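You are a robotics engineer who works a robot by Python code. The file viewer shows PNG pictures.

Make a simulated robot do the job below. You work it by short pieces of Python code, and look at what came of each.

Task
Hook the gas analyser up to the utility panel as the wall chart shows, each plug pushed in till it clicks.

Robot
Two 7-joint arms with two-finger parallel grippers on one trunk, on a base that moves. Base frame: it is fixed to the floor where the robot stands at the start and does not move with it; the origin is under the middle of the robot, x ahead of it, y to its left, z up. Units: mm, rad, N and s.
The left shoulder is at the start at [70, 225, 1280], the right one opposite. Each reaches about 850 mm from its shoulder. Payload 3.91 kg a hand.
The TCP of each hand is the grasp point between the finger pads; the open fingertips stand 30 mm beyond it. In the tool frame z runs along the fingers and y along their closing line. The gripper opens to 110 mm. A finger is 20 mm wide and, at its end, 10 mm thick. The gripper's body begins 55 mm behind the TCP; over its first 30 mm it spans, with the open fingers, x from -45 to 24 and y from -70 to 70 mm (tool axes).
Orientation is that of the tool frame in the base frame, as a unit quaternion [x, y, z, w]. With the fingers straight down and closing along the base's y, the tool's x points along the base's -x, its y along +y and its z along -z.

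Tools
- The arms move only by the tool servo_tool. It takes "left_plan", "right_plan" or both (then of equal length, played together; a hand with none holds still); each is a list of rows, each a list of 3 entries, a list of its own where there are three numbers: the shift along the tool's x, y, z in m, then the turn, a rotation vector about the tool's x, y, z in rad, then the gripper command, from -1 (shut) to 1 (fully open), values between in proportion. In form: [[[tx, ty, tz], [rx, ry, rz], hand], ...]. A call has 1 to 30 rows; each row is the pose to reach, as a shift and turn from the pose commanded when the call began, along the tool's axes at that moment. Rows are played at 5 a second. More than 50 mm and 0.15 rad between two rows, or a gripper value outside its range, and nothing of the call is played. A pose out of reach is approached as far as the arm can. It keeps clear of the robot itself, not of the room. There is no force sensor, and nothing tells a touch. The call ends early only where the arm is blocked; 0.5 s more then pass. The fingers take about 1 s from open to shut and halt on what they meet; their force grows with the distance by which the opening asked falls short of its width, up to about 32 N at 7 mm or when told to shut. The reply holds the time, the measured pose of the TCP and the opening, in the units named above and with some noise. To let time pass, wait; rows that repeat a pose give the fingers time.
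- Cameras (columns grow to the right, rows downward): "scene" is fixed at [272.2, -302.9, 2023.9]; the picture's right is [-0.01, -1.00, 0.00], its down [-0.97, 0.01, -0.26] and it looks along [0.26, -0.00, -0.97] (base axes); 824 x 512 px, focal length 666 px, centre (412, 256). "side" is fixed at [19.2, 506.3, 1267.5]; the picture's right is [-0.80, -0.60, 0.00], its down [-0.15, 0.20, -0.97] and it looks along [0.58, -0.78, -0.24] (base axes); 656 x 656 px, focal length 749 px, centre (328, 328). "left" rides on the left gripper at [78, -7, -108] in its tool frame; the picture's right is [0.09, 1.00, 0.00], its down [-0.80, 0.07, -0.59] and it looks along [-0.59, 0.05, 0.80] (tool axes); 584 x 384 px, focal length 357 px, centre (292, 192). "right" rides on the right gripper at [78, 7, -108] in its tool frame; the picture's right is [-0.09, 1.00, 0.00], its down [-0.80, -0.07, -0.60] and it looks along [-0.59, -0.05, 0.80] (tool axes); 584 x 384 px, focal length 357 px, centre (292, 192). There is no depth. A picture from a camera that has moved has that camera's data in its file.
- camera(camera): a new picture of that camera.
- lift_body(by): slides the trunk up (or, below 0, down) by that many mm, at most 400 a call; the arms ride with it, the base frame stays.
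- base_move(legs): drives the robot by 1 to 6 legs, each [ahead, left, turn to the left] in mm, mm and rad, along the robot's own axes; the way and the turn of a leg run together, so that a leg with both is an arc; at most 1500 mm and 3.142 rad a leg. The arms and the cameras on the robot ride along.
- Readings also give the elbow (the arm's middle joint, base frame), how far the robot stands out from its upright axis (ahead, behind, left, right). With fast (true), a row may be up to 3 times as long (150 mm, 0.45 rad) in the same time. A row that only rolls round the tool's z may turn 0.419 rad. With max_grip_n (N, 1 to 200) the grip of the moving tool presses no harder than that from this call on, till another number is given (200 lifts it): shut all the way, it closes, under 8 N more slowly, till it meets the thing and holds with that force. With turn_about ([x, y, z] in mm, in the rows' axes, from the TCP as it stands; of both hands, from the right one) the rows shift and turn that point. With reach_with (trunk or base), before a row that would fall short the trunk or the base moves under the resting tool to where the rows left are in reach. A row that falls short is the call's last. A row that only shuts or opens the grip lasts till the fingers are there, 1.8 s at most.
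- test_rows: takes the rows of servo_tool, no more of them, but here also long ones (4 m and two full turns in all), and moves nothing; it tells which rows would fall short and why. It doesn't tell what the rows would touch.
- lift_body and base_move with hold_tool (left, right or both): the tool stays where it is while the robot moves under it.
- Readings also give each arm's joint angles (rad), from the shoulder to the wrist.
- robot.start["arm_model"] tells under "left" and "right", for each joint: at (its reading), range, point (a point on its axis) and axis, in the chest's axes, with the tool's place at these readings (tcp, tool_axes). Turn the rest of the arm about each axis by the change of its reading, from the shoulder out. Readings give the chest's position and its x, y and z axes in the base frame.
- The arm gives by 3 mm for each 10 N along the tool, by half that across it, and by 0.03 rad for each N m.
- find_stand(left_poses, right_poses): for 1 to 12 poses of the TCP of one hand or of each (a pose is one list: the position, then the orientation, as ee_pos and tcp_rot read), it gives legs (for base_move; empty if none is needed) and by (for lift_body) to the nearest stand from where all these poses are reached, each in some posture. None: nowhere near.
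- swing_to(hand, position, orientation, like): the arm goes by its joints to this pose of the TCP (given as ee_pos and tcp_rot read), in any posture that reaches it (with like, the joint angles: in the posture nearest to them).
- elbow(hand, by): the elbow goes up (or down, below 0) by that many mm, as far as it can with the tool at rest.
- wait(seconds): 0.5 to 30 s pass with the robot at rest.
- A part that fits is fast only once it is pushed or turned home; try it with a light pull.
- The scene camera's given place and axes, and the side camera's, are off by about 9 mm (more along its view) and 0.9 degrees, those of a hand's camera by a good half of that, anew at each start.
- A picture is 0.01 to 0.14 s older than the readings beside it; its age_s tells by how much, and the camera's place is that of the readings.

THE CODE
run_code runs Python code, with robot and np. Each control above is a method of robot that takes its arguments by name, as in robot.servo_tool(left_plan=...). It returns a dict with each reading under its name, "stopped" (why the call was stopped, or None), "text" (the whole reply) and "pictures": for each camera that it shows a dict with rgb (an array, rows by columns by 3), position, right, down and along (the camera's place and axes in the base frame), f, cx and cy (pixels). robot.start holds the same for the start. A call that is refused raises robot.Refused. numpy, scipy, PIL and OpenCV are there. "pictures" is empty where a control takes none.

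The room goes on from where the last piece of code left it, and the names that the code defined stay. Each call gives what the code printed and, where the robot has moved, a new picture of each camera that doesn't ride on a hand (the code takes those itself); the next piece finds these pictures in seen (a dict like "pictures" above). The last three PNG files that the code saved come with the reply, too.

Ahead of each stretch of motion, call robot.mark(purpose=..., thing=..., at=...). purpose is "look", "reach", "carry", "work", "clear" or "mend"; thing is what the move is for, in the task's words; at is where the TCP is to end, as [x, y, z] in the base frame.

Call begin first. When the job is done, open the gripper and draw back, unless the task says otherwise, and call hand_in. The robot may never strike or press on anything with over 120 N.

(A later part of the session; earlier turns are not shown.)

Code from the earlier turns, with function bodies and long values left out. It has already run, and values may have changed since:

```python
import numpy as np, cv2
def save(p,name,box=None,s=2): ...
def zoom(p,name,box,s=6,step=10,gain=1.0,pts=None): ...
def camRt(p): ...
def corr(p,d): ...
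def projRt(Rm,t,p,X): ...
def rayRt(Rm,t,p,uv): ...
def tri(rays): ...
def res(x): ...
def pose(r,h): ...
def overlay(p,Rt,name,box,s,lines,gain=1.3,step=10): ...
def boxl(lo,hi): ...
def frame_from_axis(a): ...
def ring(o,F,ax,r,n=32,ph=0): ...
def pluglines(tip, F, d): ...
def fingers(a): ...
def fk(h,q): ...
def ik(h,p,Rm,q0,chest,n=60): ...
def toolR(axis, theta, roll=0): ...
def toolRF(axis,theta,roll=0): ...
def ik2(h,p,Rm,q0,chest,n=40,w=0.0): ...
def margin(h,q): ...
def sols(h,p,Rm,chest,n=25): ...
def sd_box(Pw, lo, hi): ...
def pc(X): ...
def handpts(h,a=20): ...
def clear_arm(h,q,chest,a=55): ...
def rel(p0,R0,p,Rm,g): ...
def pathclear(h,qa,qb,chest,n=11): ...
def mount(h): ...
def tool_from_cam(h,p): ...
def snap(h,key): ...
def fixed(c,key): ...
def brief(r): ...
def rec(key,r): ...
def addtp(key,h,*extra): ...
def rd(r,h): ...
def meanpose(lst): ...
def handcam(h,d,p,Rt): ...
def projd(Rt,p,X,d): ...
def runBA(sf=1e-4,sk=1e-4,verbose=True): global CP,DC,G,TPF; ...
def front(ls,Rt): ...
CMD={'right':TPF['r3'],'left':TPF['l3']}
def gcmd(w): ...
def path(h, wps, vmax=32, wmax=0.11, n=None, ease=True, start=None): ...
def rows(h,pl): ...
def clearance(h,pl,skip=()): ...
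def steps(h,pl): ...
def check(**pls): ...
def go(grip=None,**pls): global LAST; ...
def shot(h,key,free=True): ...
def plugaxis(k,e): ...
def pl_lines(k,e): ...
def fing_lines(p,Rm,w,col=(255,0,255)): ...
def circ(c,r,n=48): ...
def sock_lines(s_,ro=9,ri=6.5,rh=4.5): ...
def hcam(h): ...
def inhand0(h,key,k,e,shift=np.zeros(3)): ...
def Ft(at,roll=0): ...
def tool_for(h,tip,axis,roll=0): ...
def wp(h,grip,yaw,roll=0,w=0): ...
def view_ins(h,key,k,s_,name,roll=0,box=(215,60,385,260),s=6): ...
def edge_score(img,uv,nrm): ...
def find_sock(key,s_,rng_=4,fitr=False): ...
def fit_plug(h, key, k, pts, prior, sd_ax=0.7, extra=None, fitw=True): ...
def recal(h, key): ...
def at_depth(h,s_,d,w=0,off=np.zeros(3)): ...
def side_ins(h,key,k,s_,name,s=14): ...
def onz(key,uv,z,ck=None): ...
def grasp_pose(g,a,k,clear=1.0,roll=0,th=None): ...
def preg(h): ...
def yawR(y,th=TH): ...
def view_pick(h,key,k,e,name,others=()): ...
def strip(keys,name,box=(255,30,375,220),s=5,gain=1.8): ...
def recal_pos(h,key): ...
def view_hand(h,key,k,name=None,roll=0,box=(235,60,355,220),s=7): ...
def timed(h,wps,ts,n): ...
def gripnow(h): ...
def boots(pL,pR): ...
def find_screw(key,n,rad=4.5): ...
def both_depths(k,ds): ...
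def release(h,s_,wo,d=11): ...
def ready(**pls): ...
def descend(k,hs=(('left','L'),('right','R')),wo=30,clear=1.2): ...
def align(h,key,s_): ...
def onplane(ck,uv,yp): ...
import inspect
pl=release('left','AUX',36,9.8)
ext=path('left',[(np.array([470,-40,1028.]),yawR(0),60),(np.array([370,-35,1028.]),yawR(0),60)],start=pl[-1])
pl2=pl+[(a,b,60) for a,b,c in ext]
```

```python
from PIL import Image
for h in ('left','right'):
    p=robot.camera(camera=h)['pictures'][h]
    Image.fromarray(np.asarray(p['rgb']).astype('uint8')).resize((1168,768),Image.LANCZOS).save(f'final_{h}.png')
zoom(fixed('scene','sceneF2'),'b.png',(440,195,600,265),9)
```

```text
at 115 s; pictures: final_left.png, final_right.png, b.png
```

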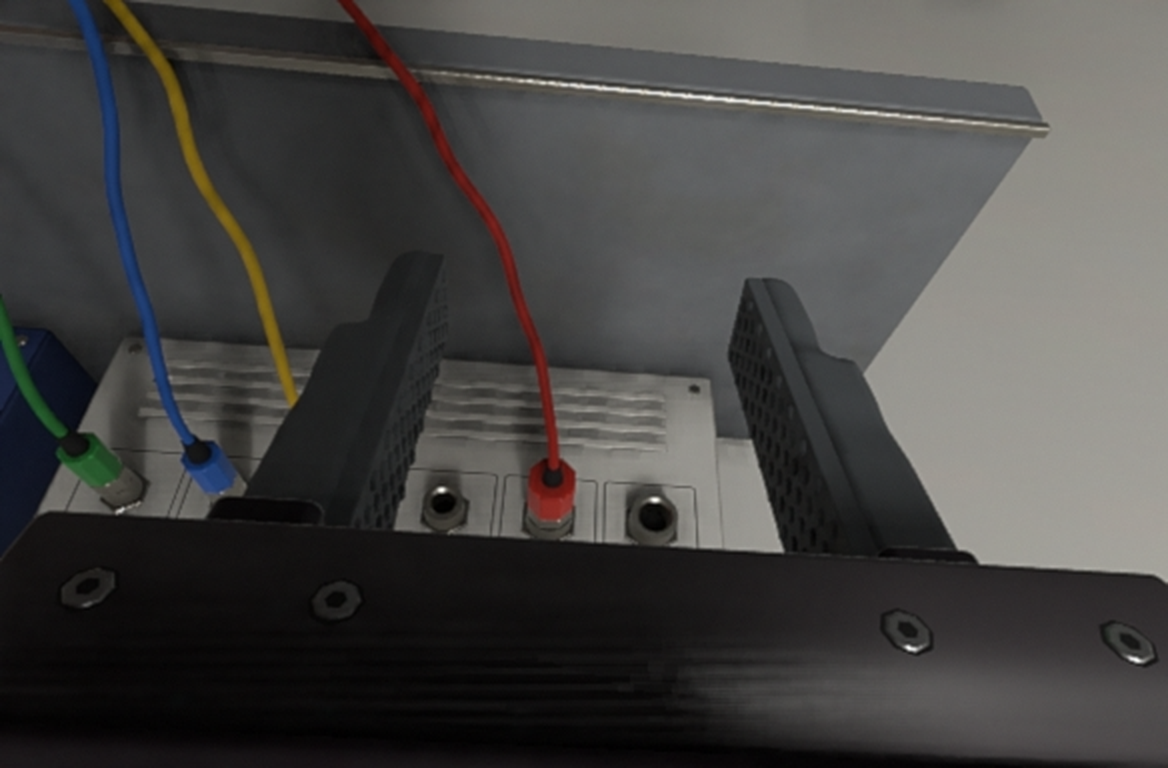

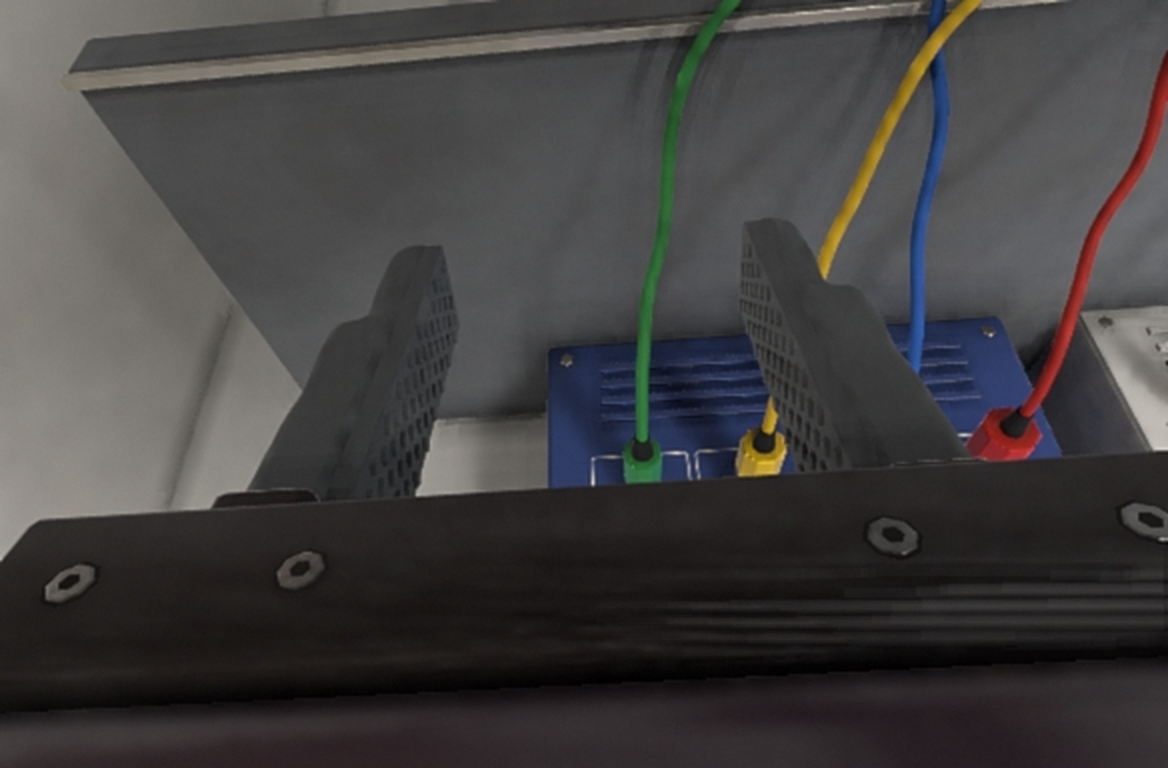

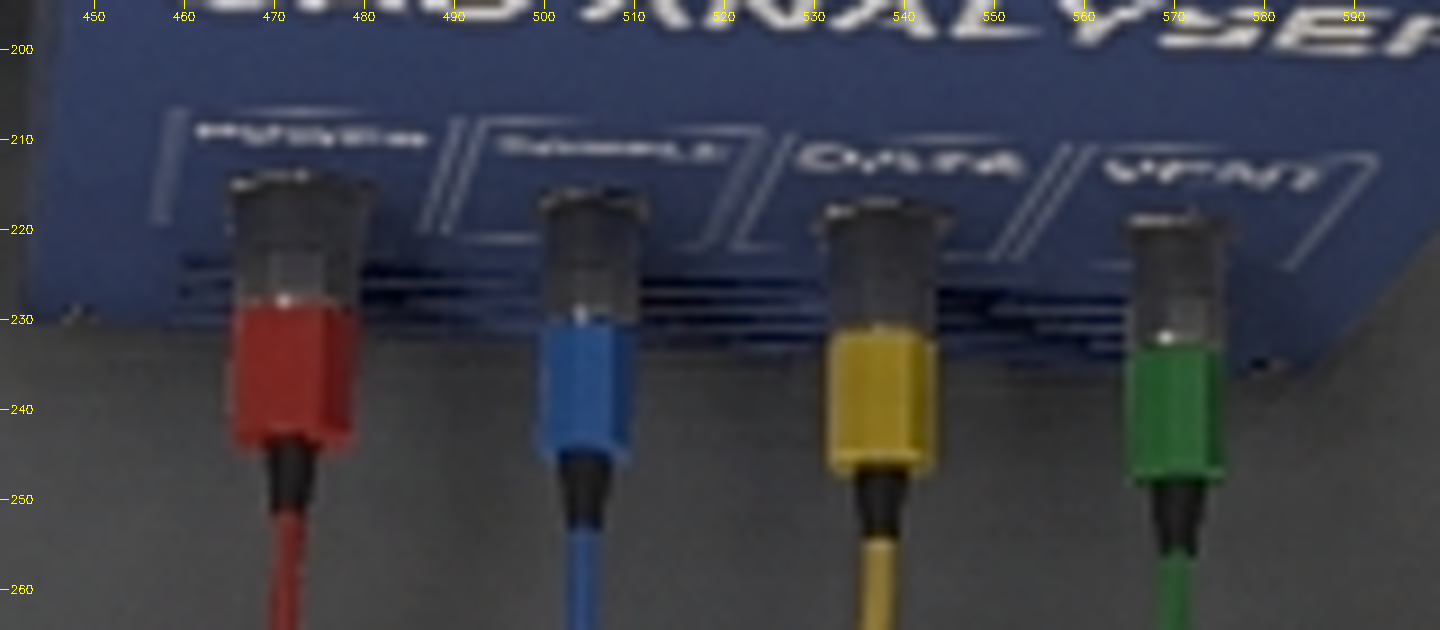

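Request:
hand_in()

```text
Handed in.
```

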